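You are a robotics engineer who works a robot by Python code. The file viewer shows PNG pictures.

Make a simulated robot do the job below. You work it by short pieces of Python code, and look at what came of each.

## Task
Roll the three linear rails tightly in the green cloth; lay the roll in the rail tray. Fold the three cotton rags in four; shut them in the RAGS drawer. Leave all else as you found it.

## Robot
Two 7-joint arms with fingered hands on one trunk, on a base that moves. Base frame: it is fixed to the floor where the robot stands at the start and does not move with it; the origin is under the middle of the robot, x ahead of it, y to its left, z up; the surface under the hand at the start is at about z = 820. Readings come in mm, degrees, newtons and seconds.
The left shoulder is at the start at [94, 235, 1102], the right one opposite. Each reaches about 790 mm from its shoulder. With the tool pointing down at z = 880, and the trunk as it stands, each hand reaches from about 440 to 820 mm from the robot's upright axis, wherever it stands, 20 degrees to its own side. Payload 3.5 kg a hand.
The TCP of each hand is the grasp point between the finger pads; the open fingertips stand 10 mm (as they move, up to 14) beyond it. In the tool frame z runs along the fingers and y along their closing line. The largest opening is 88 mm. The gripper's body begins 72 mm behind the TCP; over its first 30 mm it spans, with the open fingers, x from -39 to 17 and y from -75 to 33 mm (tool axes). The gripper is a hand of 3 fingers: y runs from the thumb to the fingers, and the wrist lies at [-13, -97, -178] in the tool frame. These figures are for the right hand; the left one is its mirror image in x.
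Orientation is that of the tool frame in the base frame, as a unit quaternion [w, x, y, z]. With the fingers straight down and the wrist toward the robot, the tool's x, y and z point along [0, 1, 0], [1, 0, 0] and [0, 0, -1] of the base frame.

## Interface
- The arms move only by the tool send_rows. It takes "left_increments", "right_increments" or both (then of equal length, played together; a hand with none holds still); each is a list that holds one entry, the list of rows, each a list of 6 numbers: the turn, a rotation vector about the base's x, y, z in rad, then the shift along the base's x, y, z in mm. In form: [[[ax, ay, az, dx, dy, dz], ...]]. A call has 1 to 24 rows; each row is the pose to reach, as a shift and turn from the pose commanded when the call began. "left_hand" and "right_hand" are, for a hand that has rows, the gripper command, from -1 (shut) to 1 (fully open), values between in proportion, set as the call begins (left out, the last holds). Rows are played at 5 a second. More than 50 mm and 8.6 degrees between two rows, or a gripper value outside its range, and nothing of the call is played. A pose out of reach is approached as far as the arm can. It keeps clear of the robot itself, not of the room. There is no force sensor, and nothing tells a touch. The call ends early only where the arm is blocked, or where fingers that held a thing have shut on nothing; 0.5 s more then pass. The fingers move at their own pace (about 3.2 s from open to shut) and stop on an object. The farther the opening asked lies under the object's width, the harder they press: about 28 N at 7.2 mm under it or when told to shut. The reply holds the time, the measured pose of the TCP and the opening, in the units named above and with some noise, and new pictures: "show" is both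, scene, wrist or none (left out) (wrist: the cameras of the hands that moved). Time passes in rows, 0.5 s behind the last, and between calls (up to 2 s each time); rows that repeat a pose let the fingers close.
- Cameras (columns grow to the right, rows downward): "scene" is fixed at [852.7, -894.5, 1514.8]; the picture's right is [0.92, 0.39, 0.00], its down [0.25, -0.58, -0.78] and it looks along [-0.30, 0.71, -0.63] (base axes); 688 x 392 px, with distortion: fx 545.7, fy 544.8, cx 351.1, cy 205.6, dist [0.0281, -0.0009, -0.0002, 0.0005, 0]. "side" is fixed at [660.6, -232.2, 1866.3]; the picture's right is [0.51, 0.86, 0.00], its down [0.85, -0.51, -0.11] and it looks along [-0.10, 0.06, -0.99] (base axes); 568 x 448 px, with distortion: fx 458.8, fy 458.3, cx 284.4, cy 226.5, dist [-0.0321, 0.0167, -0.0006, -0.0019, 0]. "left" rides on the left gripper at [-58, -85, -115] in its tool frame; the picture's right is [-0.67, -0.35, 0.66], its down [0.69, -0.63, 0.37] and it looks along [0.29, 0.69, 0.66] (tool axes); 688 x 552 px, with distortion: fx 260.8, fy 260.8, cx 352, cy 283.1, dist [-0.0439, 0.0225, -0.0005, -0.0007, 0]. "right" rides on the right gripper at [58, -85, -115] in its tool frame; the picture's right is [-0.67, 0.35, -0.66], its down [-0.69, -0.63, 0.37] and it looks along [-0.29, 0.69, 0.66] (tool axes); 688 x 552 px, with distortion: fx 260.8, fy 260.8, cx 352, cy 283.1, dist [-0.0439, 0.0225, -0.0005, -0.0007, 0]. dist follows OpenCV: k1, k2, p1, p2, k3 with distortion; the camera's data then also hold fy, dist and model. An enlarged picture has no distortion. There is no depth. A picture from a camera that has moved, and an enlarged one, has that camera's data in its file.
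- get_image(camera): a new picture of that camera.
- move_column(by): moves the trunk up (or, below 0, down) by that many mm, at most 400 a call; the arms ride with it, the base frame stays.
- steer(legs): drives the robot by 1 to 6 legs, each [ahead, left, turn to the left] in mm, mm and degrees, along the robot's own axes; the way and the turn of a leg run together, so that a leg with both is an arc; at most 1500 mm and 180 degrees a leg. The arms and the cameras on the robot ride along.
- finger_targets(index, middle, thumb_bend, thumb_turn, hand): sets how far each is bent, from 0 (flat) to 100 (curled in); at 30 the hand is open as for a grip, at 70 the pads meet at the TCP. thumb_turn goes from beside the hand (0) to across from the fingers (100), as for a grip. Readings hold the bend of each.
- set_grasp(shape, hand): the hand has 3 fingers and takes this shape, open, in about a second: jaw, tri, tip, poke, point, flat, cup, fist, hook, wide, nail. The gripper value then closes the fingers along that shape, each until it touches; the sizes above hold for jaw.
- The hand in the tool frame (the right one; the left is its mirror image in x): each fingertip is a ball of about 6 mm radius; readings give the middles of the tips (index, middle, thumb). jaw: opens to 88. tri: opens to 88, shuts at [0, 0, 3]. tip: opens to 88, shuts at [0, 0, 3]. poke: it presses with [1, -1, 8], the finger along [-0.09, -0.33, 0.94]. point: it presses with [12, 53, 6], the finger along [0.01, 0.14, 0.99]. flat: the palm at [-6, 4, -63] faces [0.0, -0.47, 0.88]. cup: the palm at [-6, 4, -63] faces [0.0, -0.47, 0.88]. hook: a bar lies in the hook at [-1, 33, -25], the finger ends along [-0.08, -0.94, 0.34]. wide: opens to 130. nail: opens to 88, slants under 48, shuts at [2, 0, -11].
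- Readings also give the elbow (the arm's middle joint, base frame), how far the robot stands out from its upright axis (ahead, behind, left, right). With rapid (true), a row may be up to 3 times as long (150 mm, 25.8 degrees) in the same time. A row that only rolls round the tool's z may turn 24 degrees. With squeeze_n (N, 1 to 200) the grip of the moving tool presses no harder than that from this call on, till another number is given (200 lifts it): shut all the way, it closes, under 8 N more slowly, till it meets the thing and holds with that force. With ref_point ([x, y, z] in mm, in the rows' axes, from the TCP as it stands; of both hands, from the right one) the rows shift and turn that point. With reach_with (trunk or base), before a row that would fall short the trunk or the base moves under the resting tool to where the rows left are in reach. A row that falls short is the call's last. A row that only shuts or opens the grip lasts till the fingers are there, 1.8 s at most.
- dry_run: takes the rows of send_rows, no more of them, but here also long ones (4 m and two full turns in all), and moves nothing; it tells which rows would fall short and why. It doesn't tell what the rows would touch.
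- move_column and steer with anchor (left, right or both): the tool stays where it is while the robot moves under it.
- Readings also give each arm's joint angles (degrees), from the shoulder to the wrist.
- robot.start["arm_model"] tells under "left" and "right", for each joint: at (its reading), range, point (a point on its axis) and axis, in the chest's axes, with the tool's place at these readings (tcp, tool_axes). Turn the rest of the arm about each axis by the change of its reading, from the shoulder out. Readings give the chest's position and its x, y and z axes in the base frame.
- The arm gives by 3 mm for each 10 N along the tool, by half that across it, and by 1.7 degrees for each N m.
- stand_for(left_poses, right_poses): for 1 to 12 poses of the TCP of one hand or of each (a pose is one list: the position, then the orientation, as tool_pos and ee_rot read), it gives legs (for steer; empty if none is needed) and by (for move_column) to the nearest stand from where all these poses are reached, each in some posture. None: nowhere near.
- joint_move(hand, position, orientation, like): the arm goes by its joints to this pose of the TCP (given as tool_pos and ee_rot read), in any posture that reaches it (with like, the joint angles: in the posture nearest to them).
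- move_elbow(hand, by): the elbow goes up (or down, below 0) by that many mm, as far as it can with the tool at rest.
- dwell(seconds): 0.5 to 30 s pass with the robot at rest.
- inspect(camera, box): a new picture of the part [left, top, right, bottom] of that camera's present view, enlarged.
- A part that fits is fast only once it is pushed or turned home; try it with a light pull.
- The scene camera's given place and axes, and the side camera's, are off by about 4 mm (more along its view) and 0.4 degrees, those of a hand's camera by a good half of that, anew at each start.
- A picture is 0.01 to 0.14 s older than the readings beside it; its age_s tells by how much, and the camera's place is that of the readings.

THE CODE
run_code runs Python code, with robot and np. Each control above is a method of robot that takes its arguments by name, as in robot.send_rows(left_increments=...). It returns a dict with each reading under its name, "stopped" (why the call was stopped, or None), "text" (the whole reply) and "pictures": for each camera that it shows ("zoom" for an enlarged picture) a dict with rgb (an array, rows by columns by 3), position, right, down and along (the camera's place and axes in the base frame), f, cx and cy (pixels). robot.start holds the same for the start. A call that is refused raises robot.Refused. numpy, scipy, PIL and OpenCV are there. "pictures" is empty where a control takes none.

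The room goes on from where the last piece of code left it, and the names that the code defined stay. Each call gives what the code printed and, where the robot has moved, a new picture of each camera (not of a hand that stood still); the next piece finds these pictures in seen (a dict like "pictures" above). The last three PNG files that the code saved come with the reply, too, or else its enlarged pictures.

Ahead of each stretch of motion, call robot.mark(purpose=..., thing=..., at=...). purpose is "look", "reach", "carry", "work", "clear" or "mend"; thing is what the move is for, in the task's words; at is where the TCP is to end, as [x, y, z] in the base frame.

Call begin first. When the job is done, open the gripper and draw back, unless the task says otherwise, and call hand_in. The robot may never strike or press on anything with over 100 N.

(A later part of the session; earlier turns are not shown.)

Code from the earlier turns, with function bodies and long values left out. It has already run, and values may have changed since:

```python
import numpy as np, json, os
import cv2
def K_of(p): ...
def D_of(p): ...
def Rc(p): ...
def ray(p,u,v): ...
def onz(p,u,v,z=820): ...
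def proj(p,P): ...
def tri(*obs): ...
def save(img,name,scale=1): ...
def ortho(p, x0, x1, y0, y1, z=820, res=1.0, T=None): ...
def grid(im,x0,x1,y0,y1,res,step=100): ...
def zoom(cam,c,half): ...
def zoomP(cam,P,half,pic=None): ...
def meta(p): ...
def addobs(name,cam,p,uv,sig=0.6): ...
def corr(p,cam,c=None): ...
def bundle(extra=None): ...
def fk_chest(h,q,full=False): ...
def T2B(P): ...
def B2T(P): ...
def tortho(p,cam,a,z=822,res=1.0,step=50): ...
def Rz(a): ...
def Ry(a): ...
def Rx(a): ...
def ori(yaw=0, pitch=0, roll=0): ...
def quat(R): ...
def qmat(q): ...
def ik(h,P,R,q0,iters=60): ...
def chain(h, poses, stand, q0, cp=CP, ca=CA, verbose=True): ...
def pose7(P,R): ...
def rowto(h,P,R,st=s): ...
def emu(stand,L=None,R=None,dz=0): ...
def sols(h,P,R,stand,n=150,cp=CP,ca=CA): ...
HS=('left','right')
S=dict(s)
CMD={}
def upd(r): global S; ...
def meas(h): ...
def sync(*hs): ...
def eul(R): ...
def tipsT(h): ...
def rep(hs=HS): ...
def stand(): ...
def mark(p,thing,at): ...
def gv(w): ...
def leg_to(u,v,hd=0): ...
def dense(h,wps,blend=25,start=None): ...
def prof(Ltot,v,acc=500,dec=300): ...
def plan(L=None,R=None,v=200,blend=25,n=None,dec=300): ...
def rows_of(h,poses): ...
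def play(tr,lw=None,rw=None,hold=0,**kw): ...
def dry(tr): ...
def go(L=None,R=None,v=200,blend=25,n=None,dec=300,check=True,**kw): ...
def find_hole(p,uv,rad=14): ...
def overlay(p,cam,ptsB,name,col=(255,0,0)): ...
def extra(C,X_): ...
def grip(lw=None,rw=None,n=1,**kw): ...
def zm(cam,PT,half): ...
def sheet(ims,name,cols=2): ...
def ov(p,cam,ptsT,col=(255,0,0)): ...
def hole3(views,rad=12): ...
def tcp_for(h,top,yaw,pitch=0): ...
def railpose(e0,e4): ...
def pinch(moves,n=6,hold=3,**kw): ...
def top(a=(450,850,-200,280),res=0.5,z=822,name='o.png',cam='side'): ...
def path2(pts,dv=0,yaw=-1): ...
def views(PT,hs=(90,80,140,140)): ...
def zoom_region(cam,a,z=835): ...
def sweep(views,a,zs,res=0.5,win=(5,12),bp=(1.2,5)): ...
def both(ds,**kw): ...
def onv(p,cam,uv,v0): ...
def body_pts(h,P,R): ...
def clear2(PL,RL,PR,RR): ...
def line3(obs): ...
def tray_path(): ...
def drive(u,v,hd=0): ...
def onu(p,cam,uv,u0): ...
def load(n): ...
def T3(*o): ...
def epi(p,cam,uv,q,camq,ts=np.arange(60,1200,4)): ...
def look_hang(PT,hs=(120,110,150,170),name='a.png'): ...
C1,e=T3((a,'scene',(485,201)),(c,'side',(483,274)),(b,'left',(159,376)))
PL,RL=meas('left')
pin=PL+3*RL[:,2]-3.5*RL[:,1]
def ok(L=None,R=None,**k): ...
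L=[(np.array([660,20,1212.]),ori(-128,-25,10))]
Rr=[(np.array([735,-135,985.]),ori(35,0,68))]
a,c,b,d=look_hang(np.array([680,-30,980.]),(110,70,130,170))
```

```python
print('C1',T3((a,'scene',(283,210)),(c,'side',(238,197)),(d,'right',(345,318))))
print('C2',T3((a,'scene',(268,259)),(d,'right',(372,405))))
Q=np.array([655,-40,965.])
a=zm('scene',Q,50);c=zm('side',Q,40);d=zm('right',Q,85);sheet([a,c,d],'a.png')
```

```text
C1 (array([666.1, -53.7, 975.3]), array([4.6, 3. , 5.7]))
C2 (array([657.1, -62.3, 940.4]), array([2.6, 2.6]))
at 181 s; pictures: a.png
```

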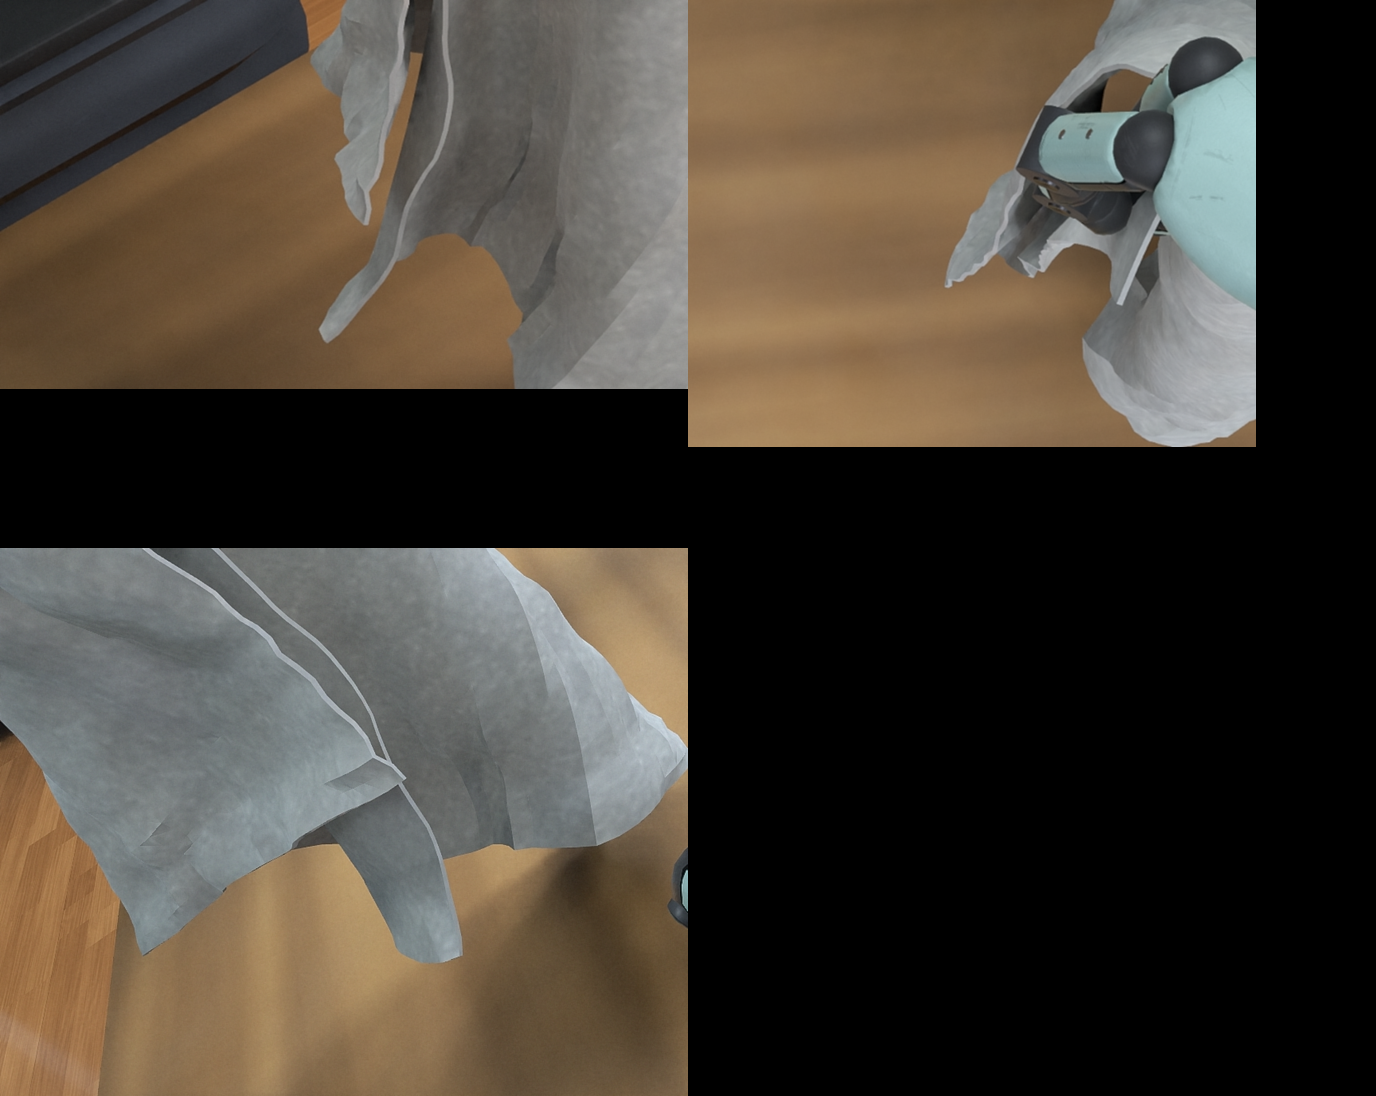

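```python
PL,RL=meas('left');pin=PL+3*RL[:,2]-3.5*RL[:,1]
C1,e=T3((a,'scene',(366,224)),(c,'side',(260,287)),(d,'right',(404,230)));print('C1',C1,e,np.linalg.norm(C1-pin))
C2,e=T3((a,'scene',(327,342)),(d,'right',(461,406)));print('C2',C2,e,np.linalg.norm(C2-pin), proj(corr(c,'side'),T2B(C2)))
def epis(src,cs,pts,dsts,rng=(80,400)):
    cols=[(255,0,0),(0,200,0),(0,0,255),(255,0,255),(0,200,200),(255,128,0),(255,255,0),(0,0,0)]
    ims=[p['rgb'].copy() for p,_ in dsts];im0=src['rgb'].copy()
    for uv,col in zip(pts,cols):
        L=epi(src,cs,uv,None,None,np.arange(rng[0],rng[1],2));cv2.circle(im0,uv,4,col,1)
        for im,(p,cm) in zip(ims,dsts):
            q=proj(corr(p,cm),T2B(L));q=q[np.all(np.abs(q)<5000,1)].round().astype(np.int32);cv2.polylines(im,[q],False,col,1)
    sheet(ims+[im0],'a.png')
epis(d,'right',[(372,205),(310,135),(235,62),(328,272),(230,333),(145,405),(398,400),(345,297)],[(a,'scene'),(c,'side')],(120,450))
```

```text
C1 [670.6 -49.3 971.5] [0.5 0.5 0.4] 247.45719971633525
C2 [653.  -45.8 922.4] [0.3 0.3] 294.0747343795156 [[280.855 227.455]]
at 181 s; pictures: a.png
```

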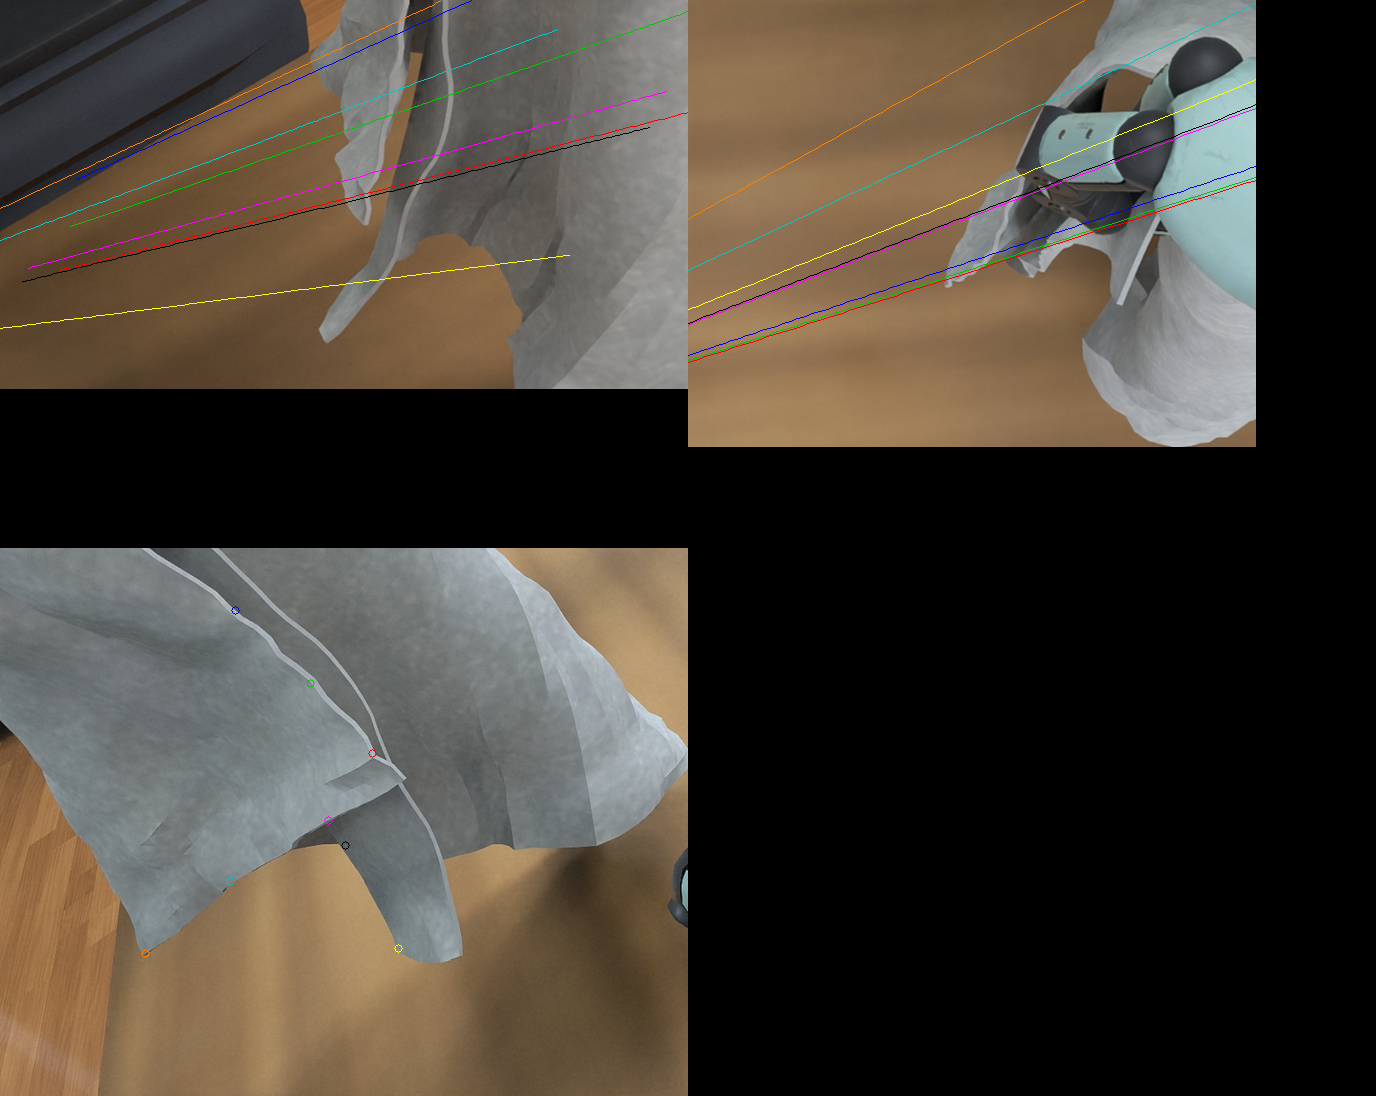

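```python
for su,du in [((374,192),(372,205)),((386,120),(310,135)),((402,32),(235,62)),((350,181),(328,272)),((343,110),(230,333)),((312,62),(145,405))]:
    print('flap1',T3((a,'scene',su),(d,'right',du)))
for su,du in [((392,272),(432,282)),((412,200),(388,215)),((440,150),(350,135)),((450,90),(290,70)),((350,282),(398,400)),((394,188),(345,297))]:
    print('flap2',T3((a,'scene',su),(d,'right',du)))
```

```text
flap1 (array([668.5, -45.1, 978. ]), array([0.1, 0.1]))
flap1 (array([668.4, -41.4, 996.9]), array([0.4, 0.4]))
flap1 (array([ 665.7,  -33.7, 1015.7]), array([0.1, 0.1]))
flap1 (array([651.2, -36.3, 966. ]), array([0.3, 0.3]))
flap1 (array([618.9,  -7.9, 952.5]), array([0., 0.]))
flap1 (array([586.9,  11.5, 939.1]), array([0.1, 0.1]))
flap2 (array([665.2, -36.4, 947.8]), array([0.8, 0.8]))
flap2 (array([666.7, -31.4, 966.6]), array([0.1, 0.1]))
flap2 (array([672.6, -29.1, 985.6]), array([1.8, 1.8]))
flap2 (array([ 673.1,  -27.6, 1003.7]), array([3.1, 3.1]))
flap2 (array([638.1, -24.1, 918.9]), array([0.1, 0.1]))
flap2 (array([643.7, -14.6, 946.3]), array([0.2, 0.2]))
at 181 s; pictures: none, as the robot has not moved
```

```python
nrm=np.array([0.6,0.8,0]);inw=np.array([-0.8,0.6,0])
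R=ori(50,0,75)
Gp=C1+17*inw+[0,0,10]
P=Gp+(5.5-19)*nrm-3*R[:,2]
print(P,np.round(R.T,2))
mark('reach','grey cotton rag (second corner)',P)
go(R=[(P-45*R[:,2],R),(P,R)],v=120,rw=26,blend=15,dec=150)
print(tipsT('right'),[(round((t-C1)@inw,1),round((t-C1)@nrm,1)) for t in tipsT('right')])
Q=Gp
a=zm('scene',Q,50);c=zm('side',Q,40);d=zm('right',Q,85);sheet([a,c,d],'a.png')
```

```text
[651.12  -51.763 982.276] [[-0.2   0.17  0.97]
 [ 0.64  0.77  0.  ]
 [-0.74  0.62 -0.26]]
dry(9 rows): every row is in reach
STOPPED: stopped in row 9 (right hand): the arm was blocked; the commanded pose is now the measured one
right joints allow a turn about the tool's z of: [80.0, -30.0]
stopped in row 9 (right hand): the arm was blocked; the commanded pose is now the measured one
R t=183.8 [657.  -56.9 987.9] ypr [50.1 -0.1 74.7] dev [ 5.8 -5.1  5.6] w 25.2 bend [58.0, 59.0, 59.0, 100.0] q [  42   36   -7  100  148 -102   56]
[[666.261 -39.67  991.641]
 [668.706 -43.108 978.656]
 [642.124 -70.183 987.69 ]] [(np.float64(9.2), np.float64(5.1)), (np.float64(5.2), np.float64(3.8)), (np.float64(10.3), np.float64(-33.8))]
at 184 s; pictures: scene, right, side, a.png
```

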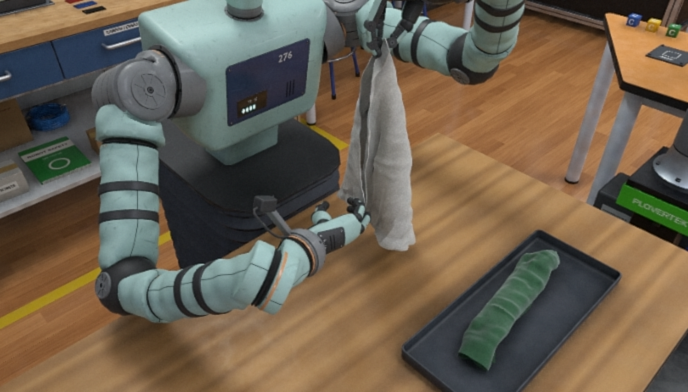

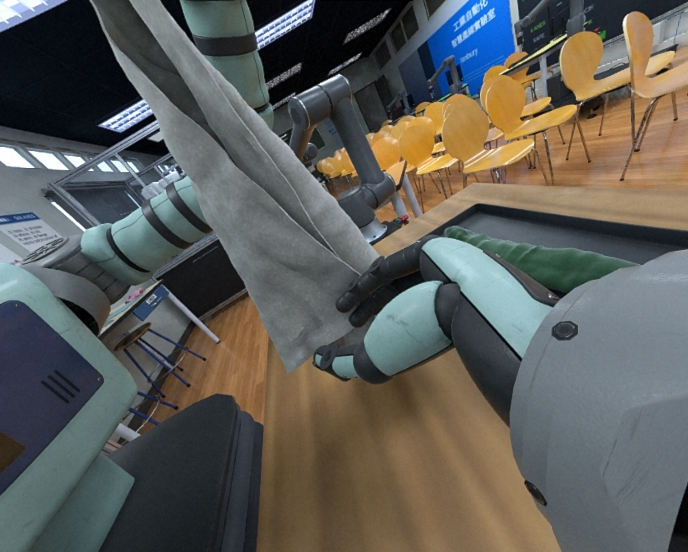

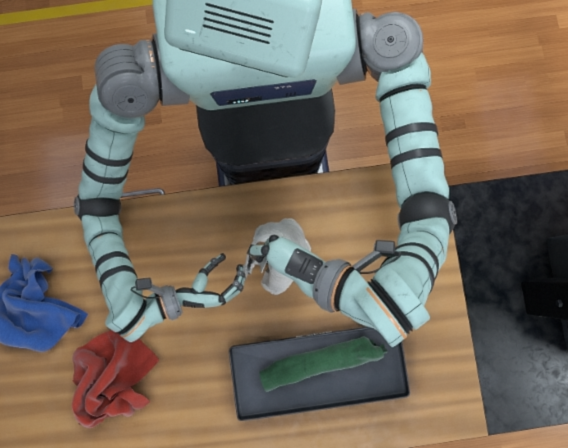

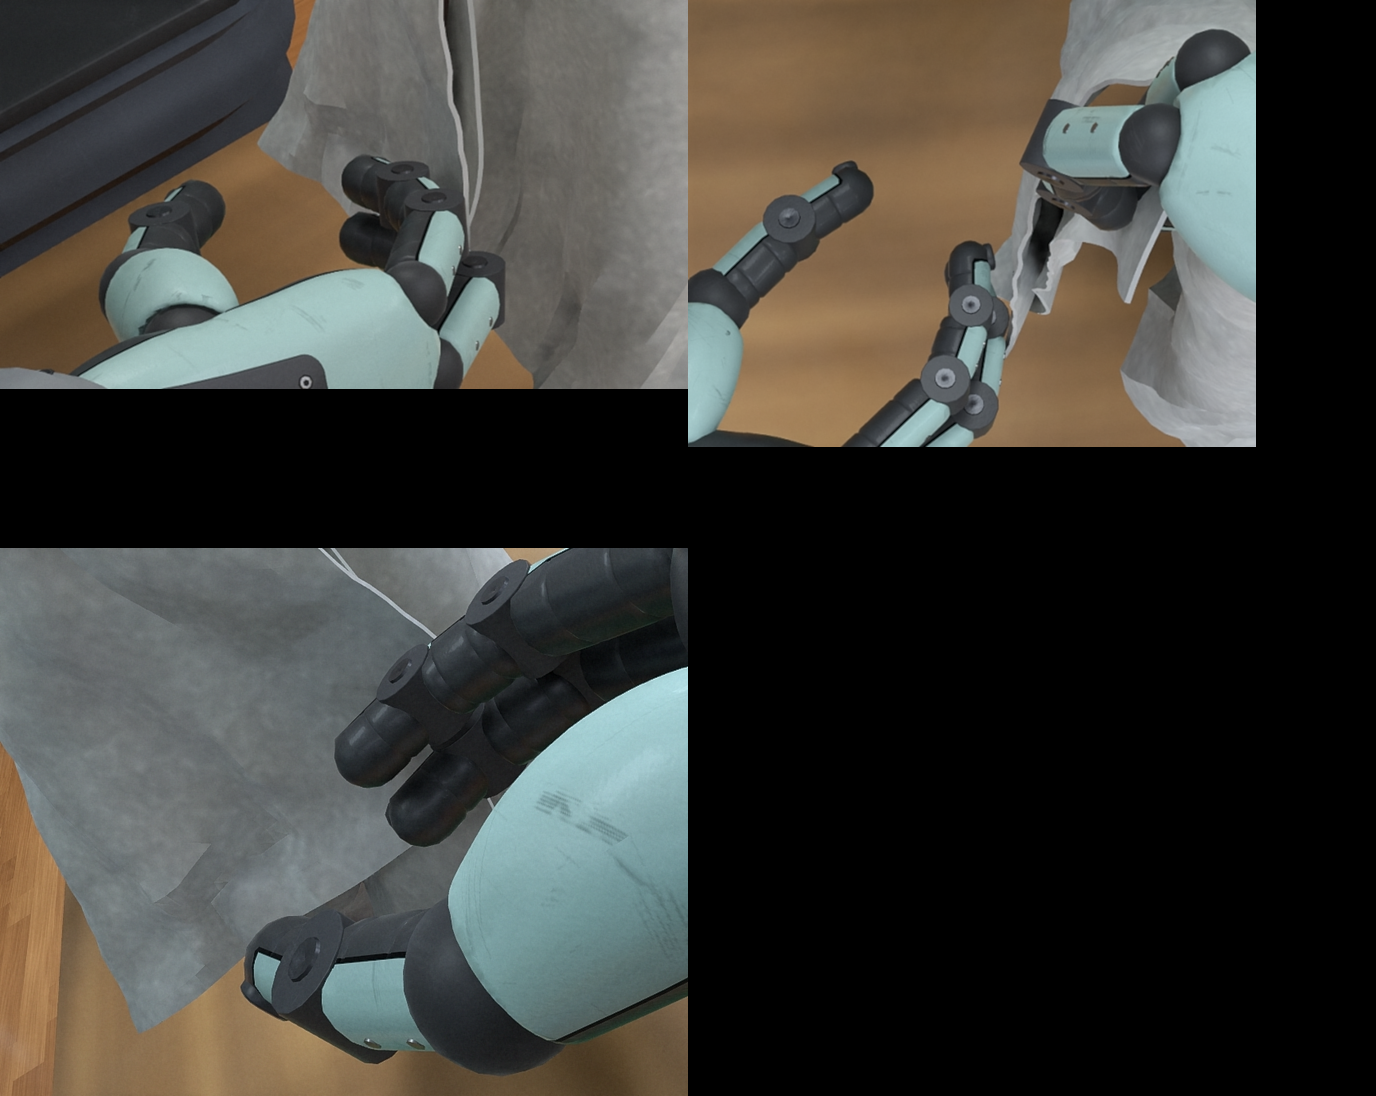

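```python
sync('right')
print('elbow R',B2T(np.array(S['right_elbow'],float)),'L',B2T(np.array(S['left_elbow'],float)))
print(S['text'])
e=B2T(np.array(S['right_elbow'],float))
a2=zm('scene',e,90);c2=zm('side',e,70);sheet([a2,c2],'b.png')
am=robot.start['arm_model'];print(am['right'])
```

```text
elbow R [ 486.444 -335.95   894.   ] L [ 626.199  293.311 1108.   ]
clock: 183.8
left_tool_pos: [615.1, -238.8, 1213.3]
left_ee_rot: [0.229, 0.848, -0.477, -0.036]
left_width: 0.0
left_shape: jaw
left_bend: [71.0, 71.0, 70.0, 100.0]
left_fingertips: [[-4.7, 0.3, 3.1], [9.1, 3.4, 4.2], [3.6, -5.4, 3.1]]
left_joint angles: [95.9, 23.8, -13.6, 78.3, 157.2, -120.5, 0.6]
left_elbow: [691.0, 26.0, 1108.0]
right_tool_pos: [582.8, -308.5, 987.9]
right_ee_rot: [-0.517, 0.414, 0.679, 0.317]
right_width: 25.2
right_shape: jaw
right_bend: [58.0, 59.0, 59.0, 100.0]
right_fingertips: [[4.6, 19.2, 2.8], [-9.0, 18.1, 2.3], [0.6, -19.7, 2.8]]
right_joint angles: [41.8, 36.3, -6.6, 100.0, 148.5, -102.3, 55.9]
right_elbow: [317.0, -499.0, 894.0]
right joints allow a turn about the tool's z of: [80.0, -30.0]
trunk travel left (down, up): [-176.0, 278.0]
robot x, y, heading: [230.4, -39.2, -23.1]
stands out: [580.0, 260.0, 310.0, 460.0]
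chest position: [263.4, -55.7, 1095.9]
chest axes: [[0.8992, -0.3855, -0.2071], [0.3941, 0.9191, 0.0006], [0.1901, -0.0821, 0.9783]]
stopped in row 9 (right hand): the arm was blocked; the commanded pose is now the measured one
{'at': [76.16, 92.24, -41.37, 125.56, -129.39, 93.67, -151.46], 'range': [[-66.0, 170.0], [-23.0, 147.0], [-147.0, 147.0], [2.0, 144.0], [-164.0, 164.0], [-164.0, 164.0], [-172.0, 172.0]], 'point': [[36.0, -172.4, 0.7], [55.3, -235.3, 15.3], [77.9, -320.3, 35.9], [153.5, -509.1, 98.4], [218.9, -450.7, 137.5], [316.8, -291.6, 191.2], [358.4, -291.6, 155.2]], 'axis': [[-0.0011, -0.9552, 0.296], [-0.236, -0.2874, -0.9283], [0.2496, -0.9411, 0.228], [-0.5488, 0.0565, 0.8341], [0.5039, 0.8185, 0.2761], [0.1071, 0.761, -0.6399], [0.7571, 0.0013, -0.6534]], 'slides': [False, False, False, False, False, False, False], 'tcp': [449.1, -278.7, 37.8], 'tool_axes': [[-0.0016, 1.0, 0.0002], [0.9774, 0.0015, 0.2114], [0.2114, 0.0006, -0.9774]]}
at 185 s; pictures: b.png
```

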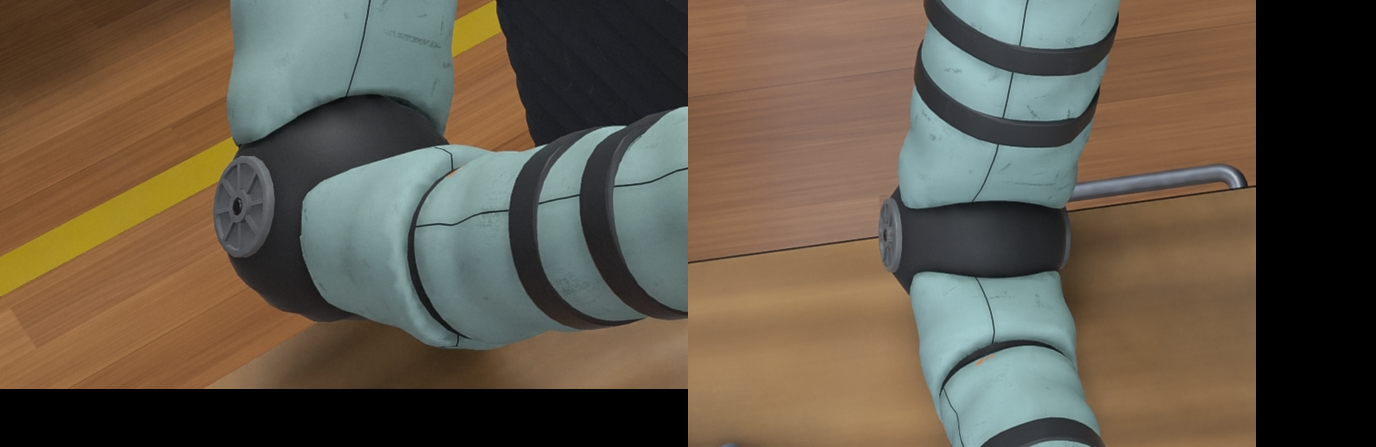

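```python
def column(by,anchor=None):
    m0={h:meas(h) for h in HS}
    kw={} if anchor is None else {'anchor':anchor}
    r=upd(robot.move_column(by=by,**kw))
    for h in HS:
        P,R=meas(h);CMD[h]=(CMD[h][0]+(P-m0[h][0]),R@m0[h][1].T@CMD[h][1])
    print(r.get('stopped'),S['chest position'],S['trunk travel left (down, up)']);rep();elb();return r
def elb(): print('elbows',[np.round(B2T(np.array(S[h+'_elbow'],float))).tolist() for h in HS])
mark('mend','right elbow off the table',CMD['right'][0]+[0,0,100])
column(100)
P,R=CMD['right']
go(R=[(P-32*R[:,2]+[0,0,-6],R)],v=100);elb()
Q=C1+[-10,10,110]
a=zm('scene',Q,55);c=zm('side',Q,45);d=zm('right',Q,100);sheet([a,c,d],'a.png')
```

```text
None [231.3, -42.2, 1199.6] [-276.0, 178.0]
L t=186.4 [ 661.9   19.1 1311.7] ypr [-128.   -24.8   10.1] dev [-0.5 -0.1  1.3] w 0.0 bend [71.0, 71.0, 70.0, 100.0] q [  94   27  -25   68  162 -115  -14]
R t=186.4 [ 658.2  -56.9 1086.4] ypr [50.3 -0.1 74.5] dev [0. 0. 0.] w 25.2 bend [58.0, 59.0, 59.0, 100.0] q [ 45  45 -25  89 157 -91  38]
elbows [[587.0, 311.0, 1244.0], [476.0, -364.0, 1057.0]]
dry(3 rows): every row is in reach
right joints allow a turn about the tool's z of: [80.0, -30.0]
R t=187.5 [ 681.4  -77.2 1089.6] ypr [50.4 -0.2 74.7] dev [-0.5 -0.6  0.7] w 25.2 bend [58.0, 59.0, 59.0, 100.0] q [ 47  44 -22  81 160 -99  40]
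elbows [[587.0, 311.0, 1245.0], [486.0, -355.0, 1062.0]]
at 188 s; pictures: scene, right, left, side, a.png
```

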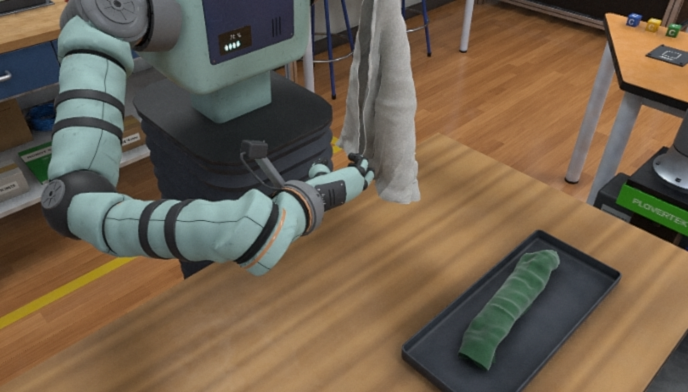

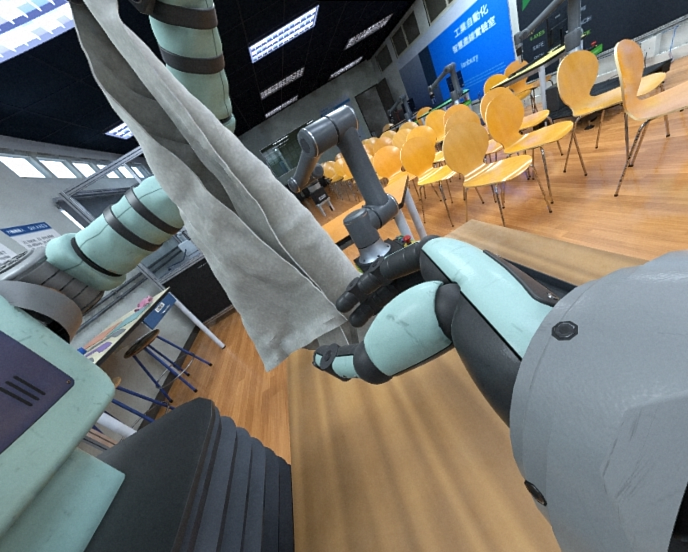

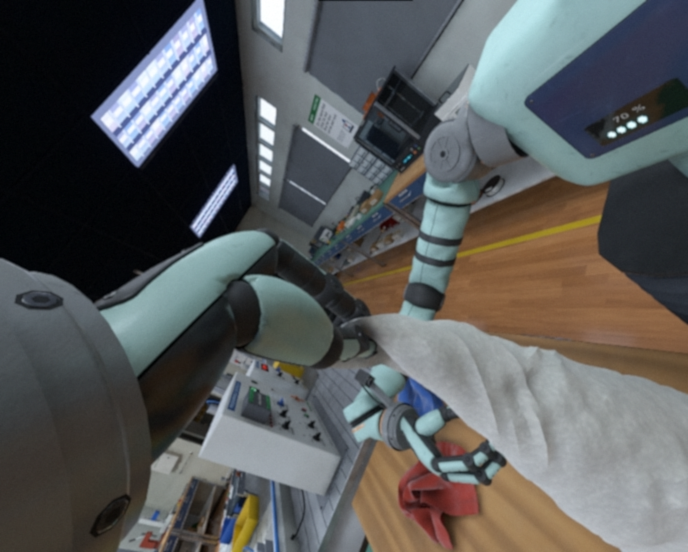

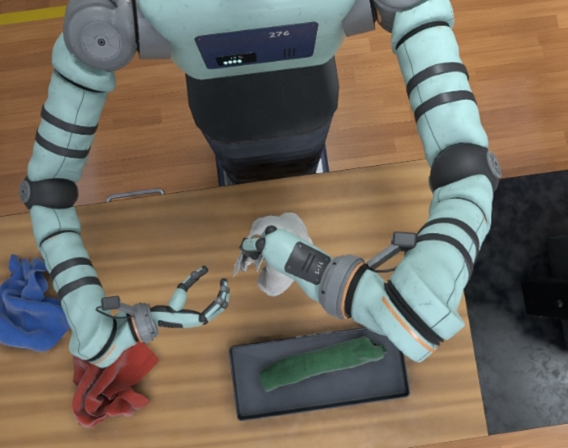

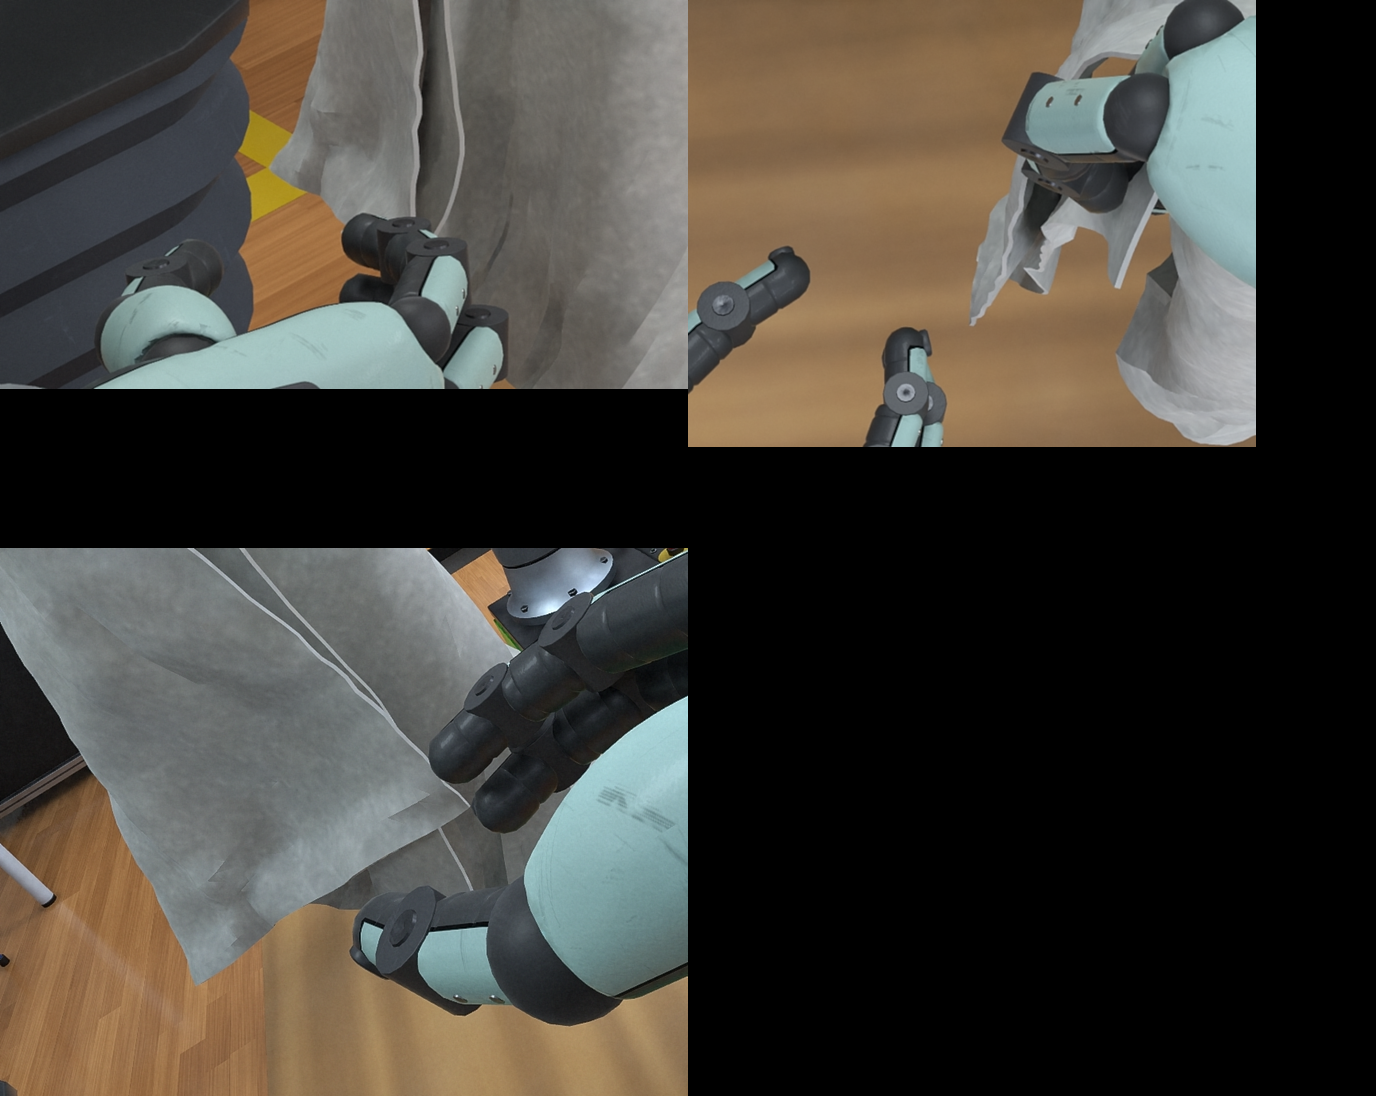

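```python
ims=[]
for k in range(4):
    c=zm('side',Q,45);ims.append(c)
    if k<3: upd(robot.dwell(seconds=0.6))
d=zm('right',Q,100);a=zm('scene',Q,55)
sheet(ims+[d,a],'a.png')
```

```text
at 190 s; pictures: scene, side, a.png
```

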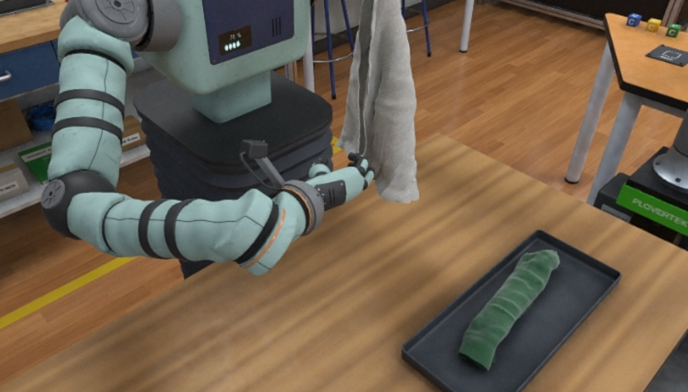

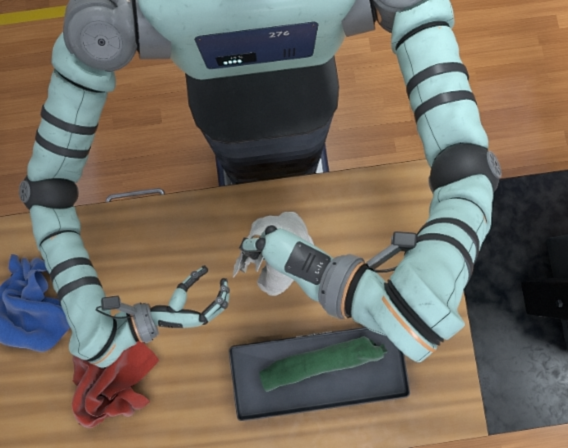

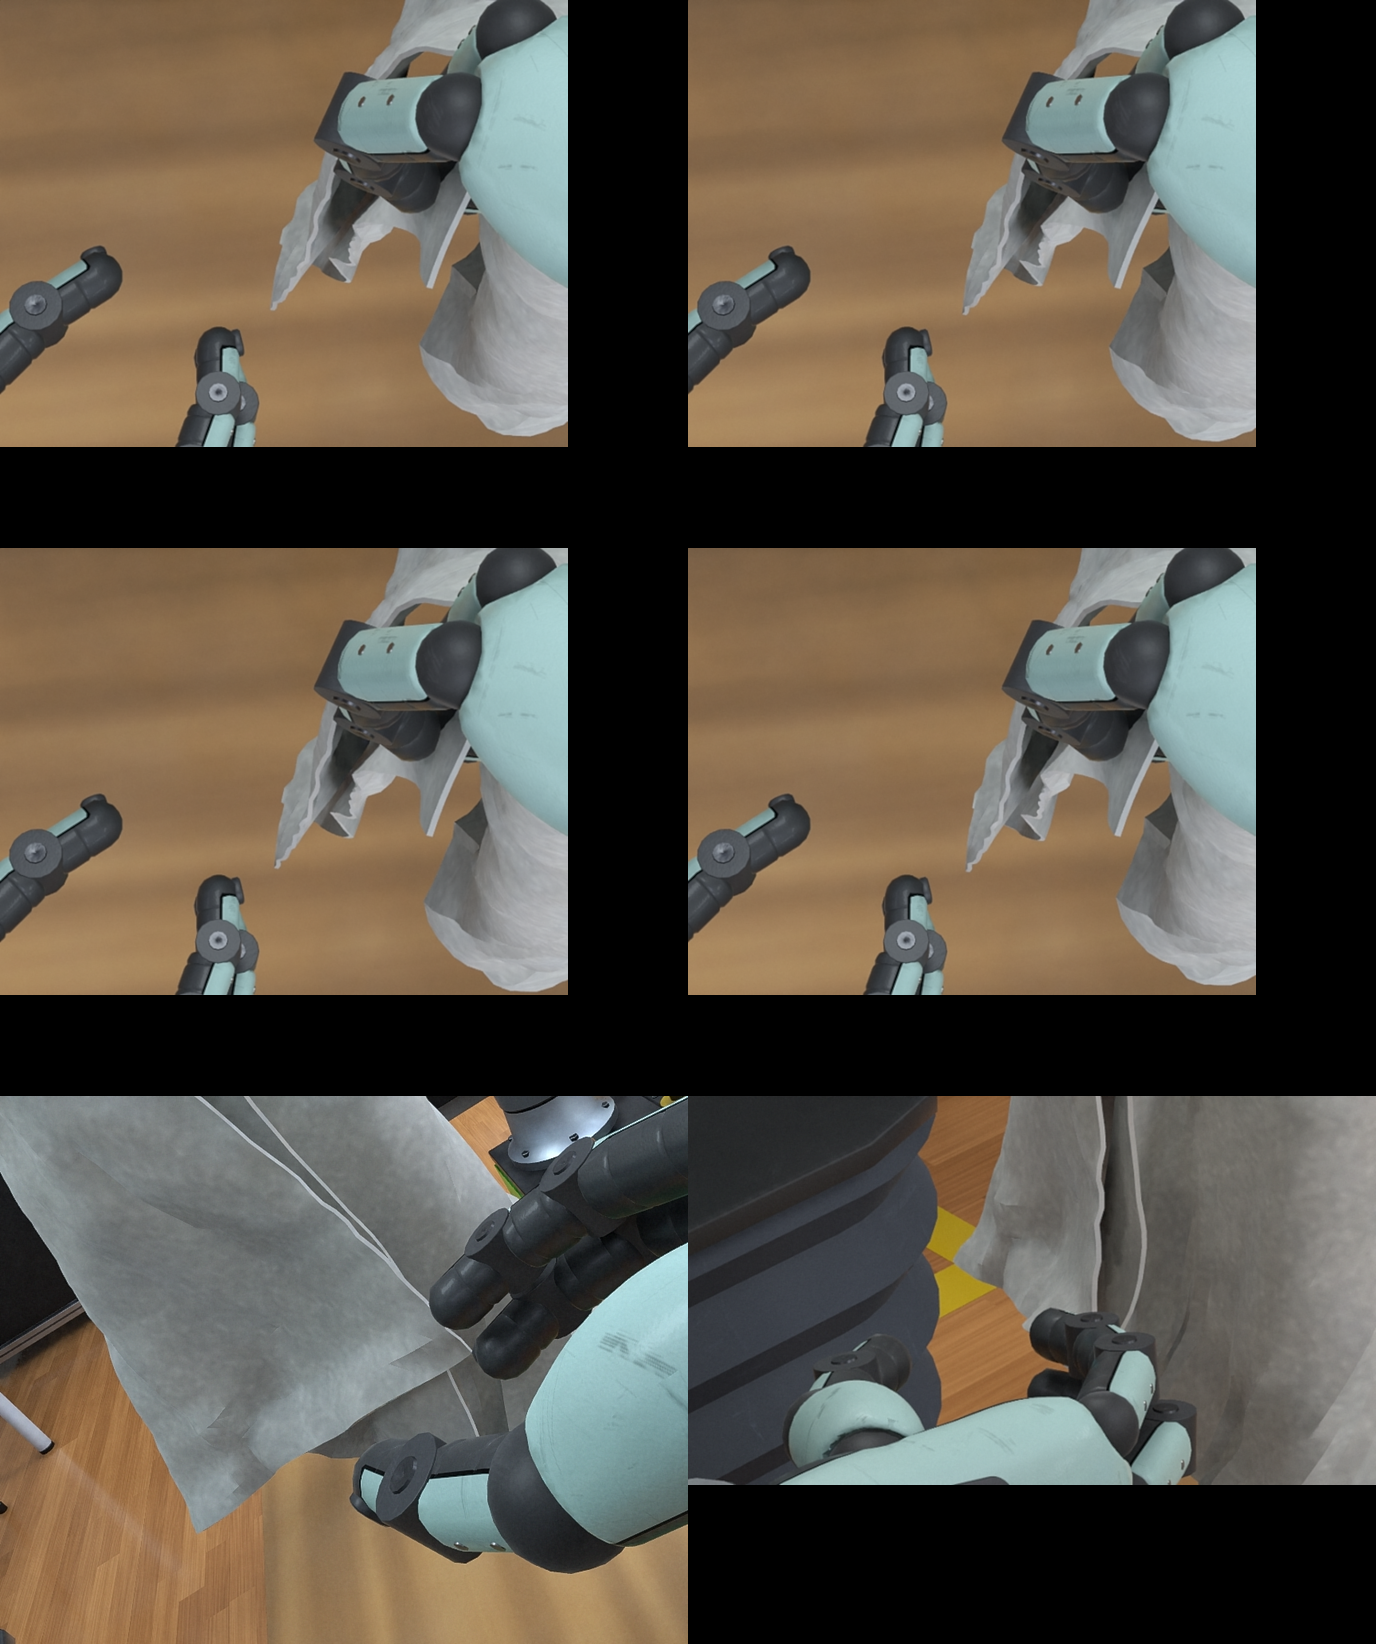

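```python
C1,e=T3((c,'side',(280,322)),(d,'right',(472,257)));print(C1,e)
C1=C1+[-1,-0.3,0]
print('edge3',T3((c,'side',(293,250)),(d,'right',(385,300))))
R=ori(48,0,75)
inw=np.array([-0.86,0.51,0]);nrm=np.array([0.51,0.86,0])
def tcp_for_fingers(F,R,y=18.7): return F-y*R[:,1]-2.5*R[:,2]+0*R[:,0]
F0=C1-10*inw+13*nrm+[0,0,12];F1=C1+3*inw+11*nrm+[0,0,11];F2=C1+17*inw+5*nrm+[0,0,10]
W=[(tcp_for_fingers(F,R),R) for F in (F0,F1,F2)]
mark('reach','grey cotton rag (second corner)',W[-1][0])
go(R=W,v=50,blend=6,dec=100);elb()
a=zm('scene',Q,55);c=zm('side',Q,45);d=zm('right',Q,100);sheet([a,c,d],'a.png')
```

```text
[ 685.5  -45.7 1072. ] [0. 0.]
edge3 (array([ 664.9,  -40.1, 1071. ]), array([1.6, 1.6]))
dry(7 rows): every row is in reach
right joints allow a turn about the tool's z of: [90.0, -40.0]
R t=191.7 [ 660.7  -48.9 1084. ] ypr [47.6 -0.1 75.2] dev [-1.  -0.4  1.4] w 25.2 bend [58.0, 59.0, 59.0, 100.0] q [ 43  42 -22  90 152 -89  41]
elbows [[587.0, 311.0, 1245.0], [471.0, -356.0, 1043.0]]
at 192 s; pictures: scene, right, side, a.png
```

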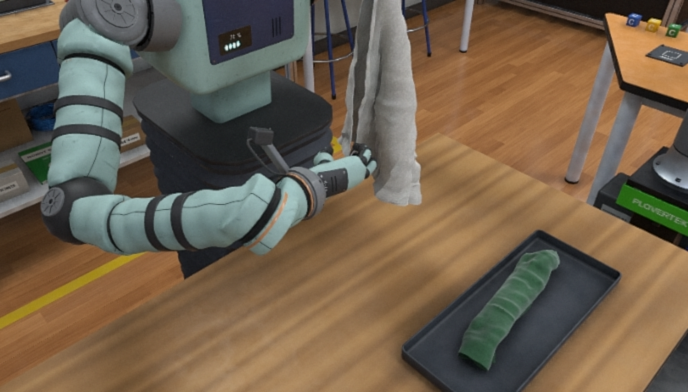

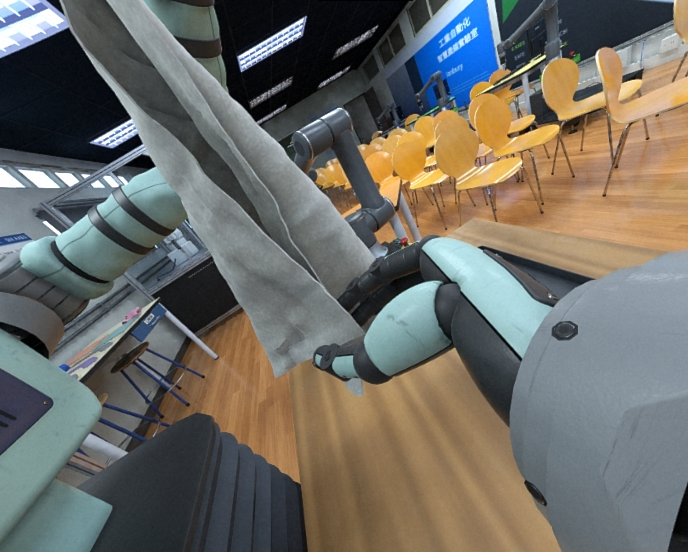

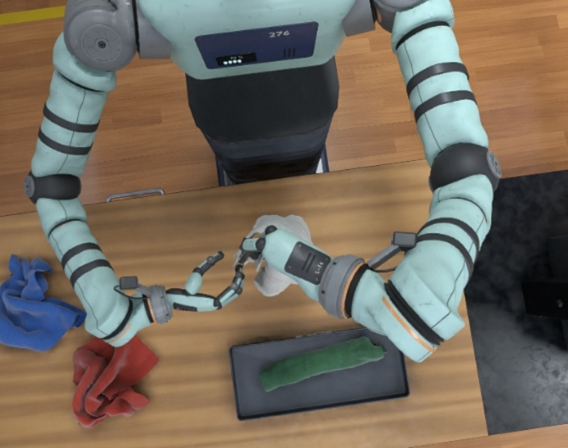

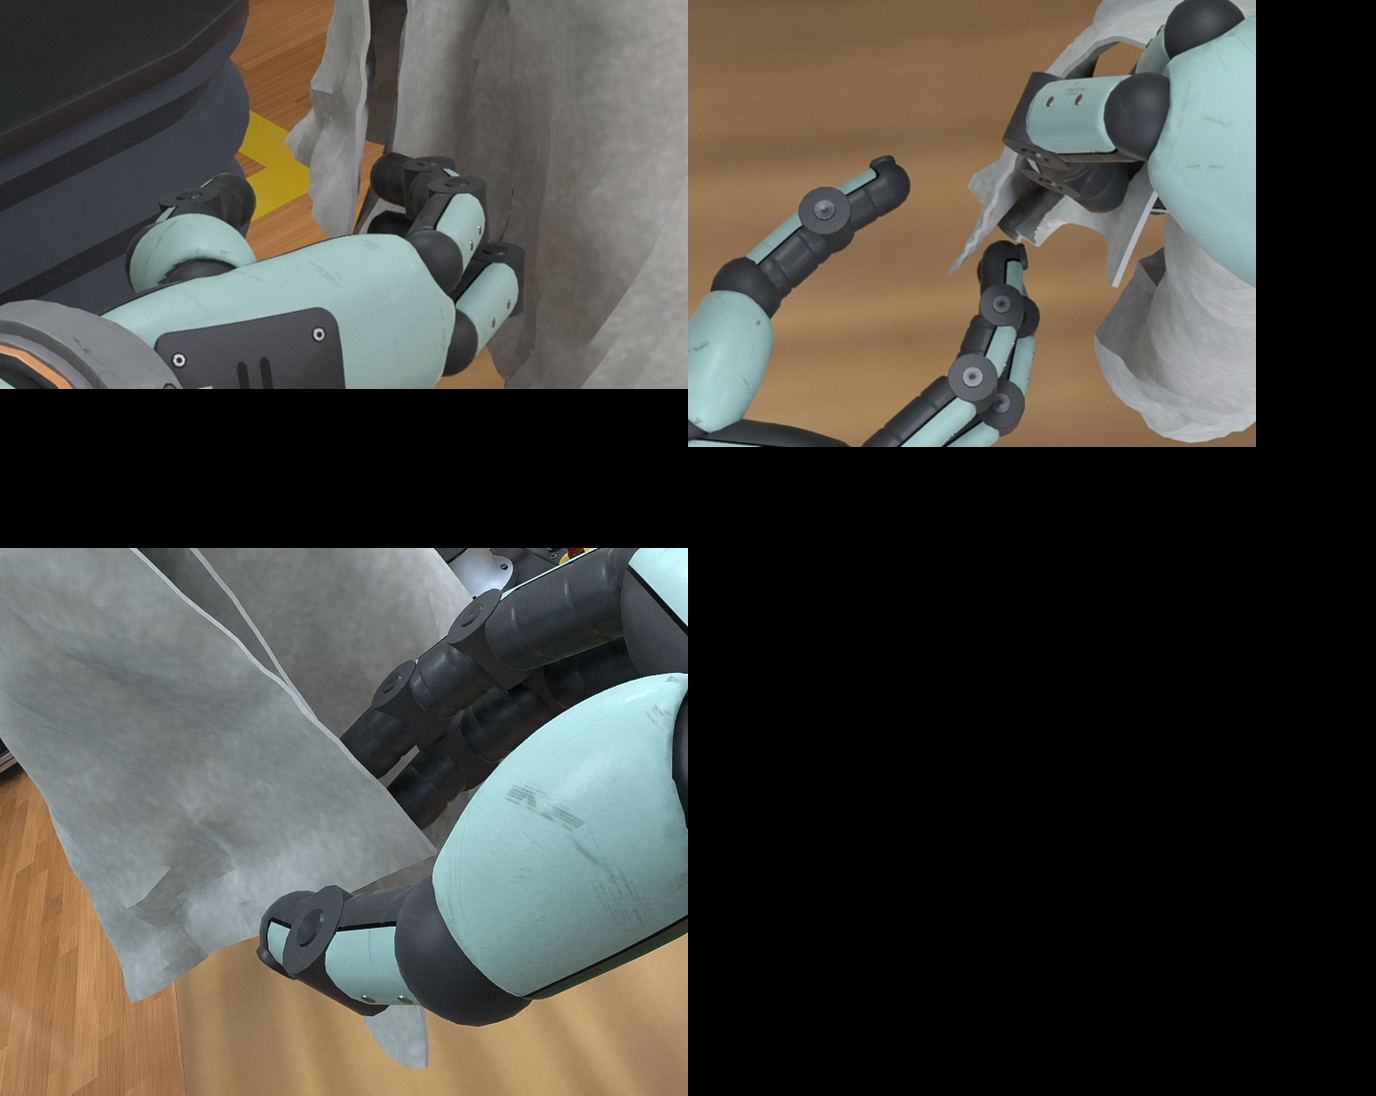

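```python
print(T3((c,'side',(260,274)),(d,'right',(437,303))))
a=zm('scene',Q,45);c=zm('side',Q,35);d=zm('right',Q,90);sheet([a,c,d],'a.png');print(tipsT('right'))
```

```text
(array([ 671.8,  -49.6, 1071.6]), array([0., 0.]))
[[ 670.809  -32.11  1087.773]
 [ 673.007  -35.569 1074.749]
 [ 645.336  -61.517 1083.823]]
at 193 s; pictures: a.png
```

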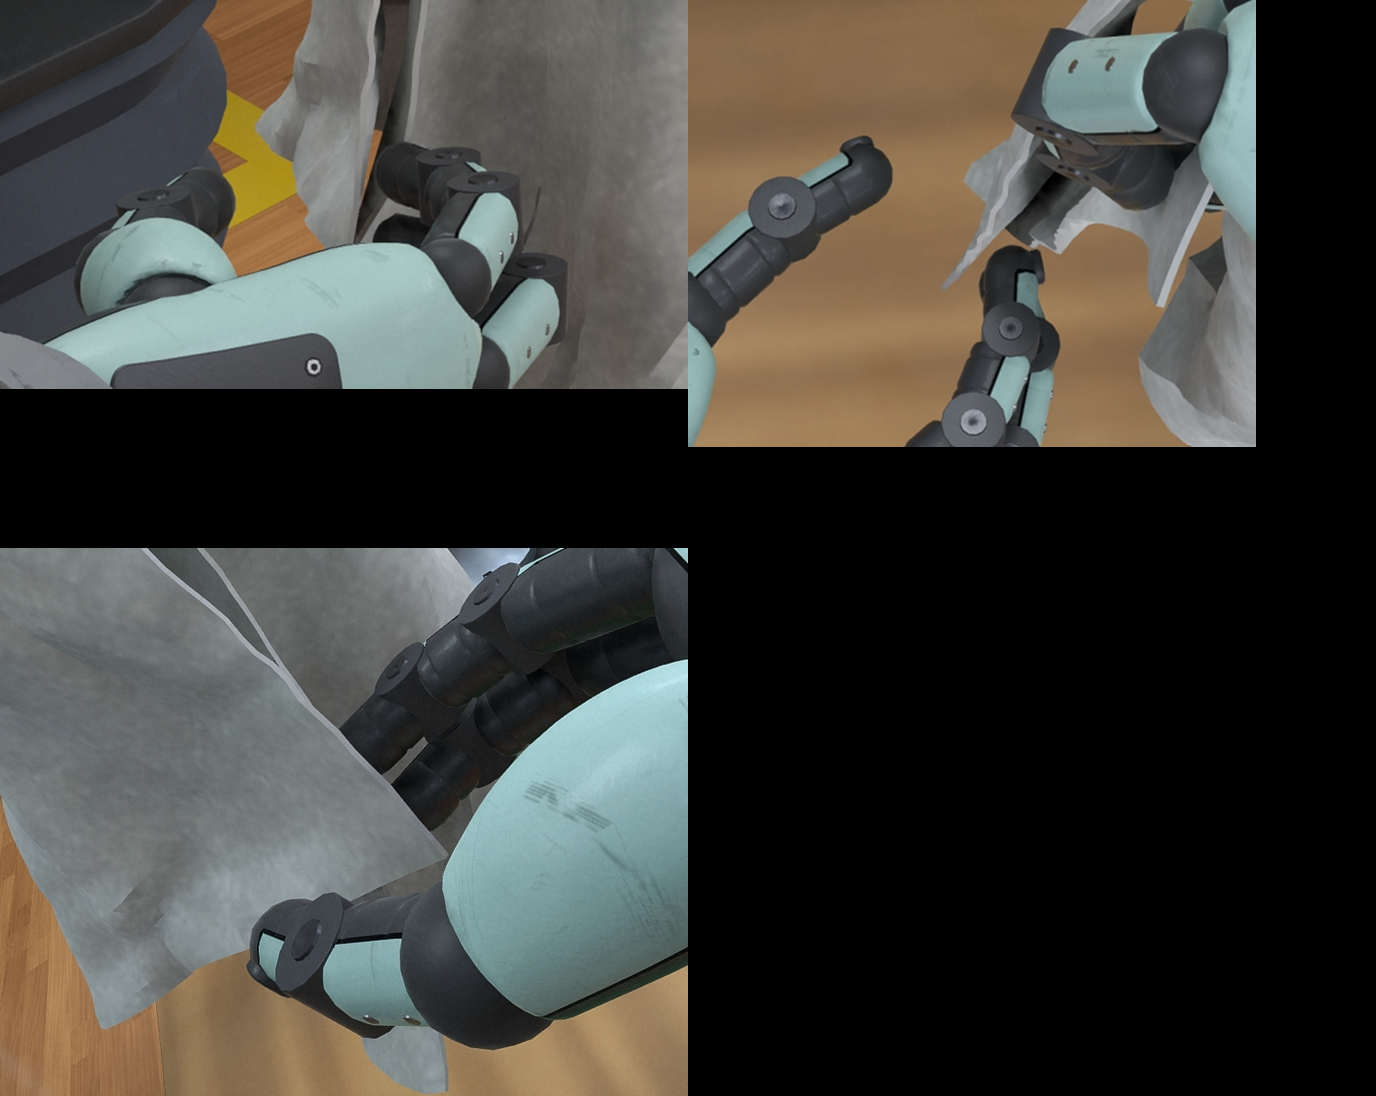

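```python
pinch({'right':(-2,1,-1)},n=3,hold=3)
a=zm('scene',Q,45);c=zm('side',Q,35);d=zm('right',Q,90);sheet([a,c,d],'a.png');print(tipsT('right'))
```

```text
right joints allow a turn about the tool's z of: [90.0, -40.0]
R t=195.8 [ 659.2  -47.9 1083. ] ypr [47.8 -0.1 75.2] dev [-0.5 -0.4  1.4] w 0.0 bend [70.0, 71.0, 70.0, 100.0] q [ 42  42 -22  91 152 -89  40]
[[ 656.991  -42.246 1086.838]
 [ 658.032  -46.804 1073.883]
 [ 654.815  -48.767 1083.007]]
at 196 s; pictures: scene, right, side, a.png
```

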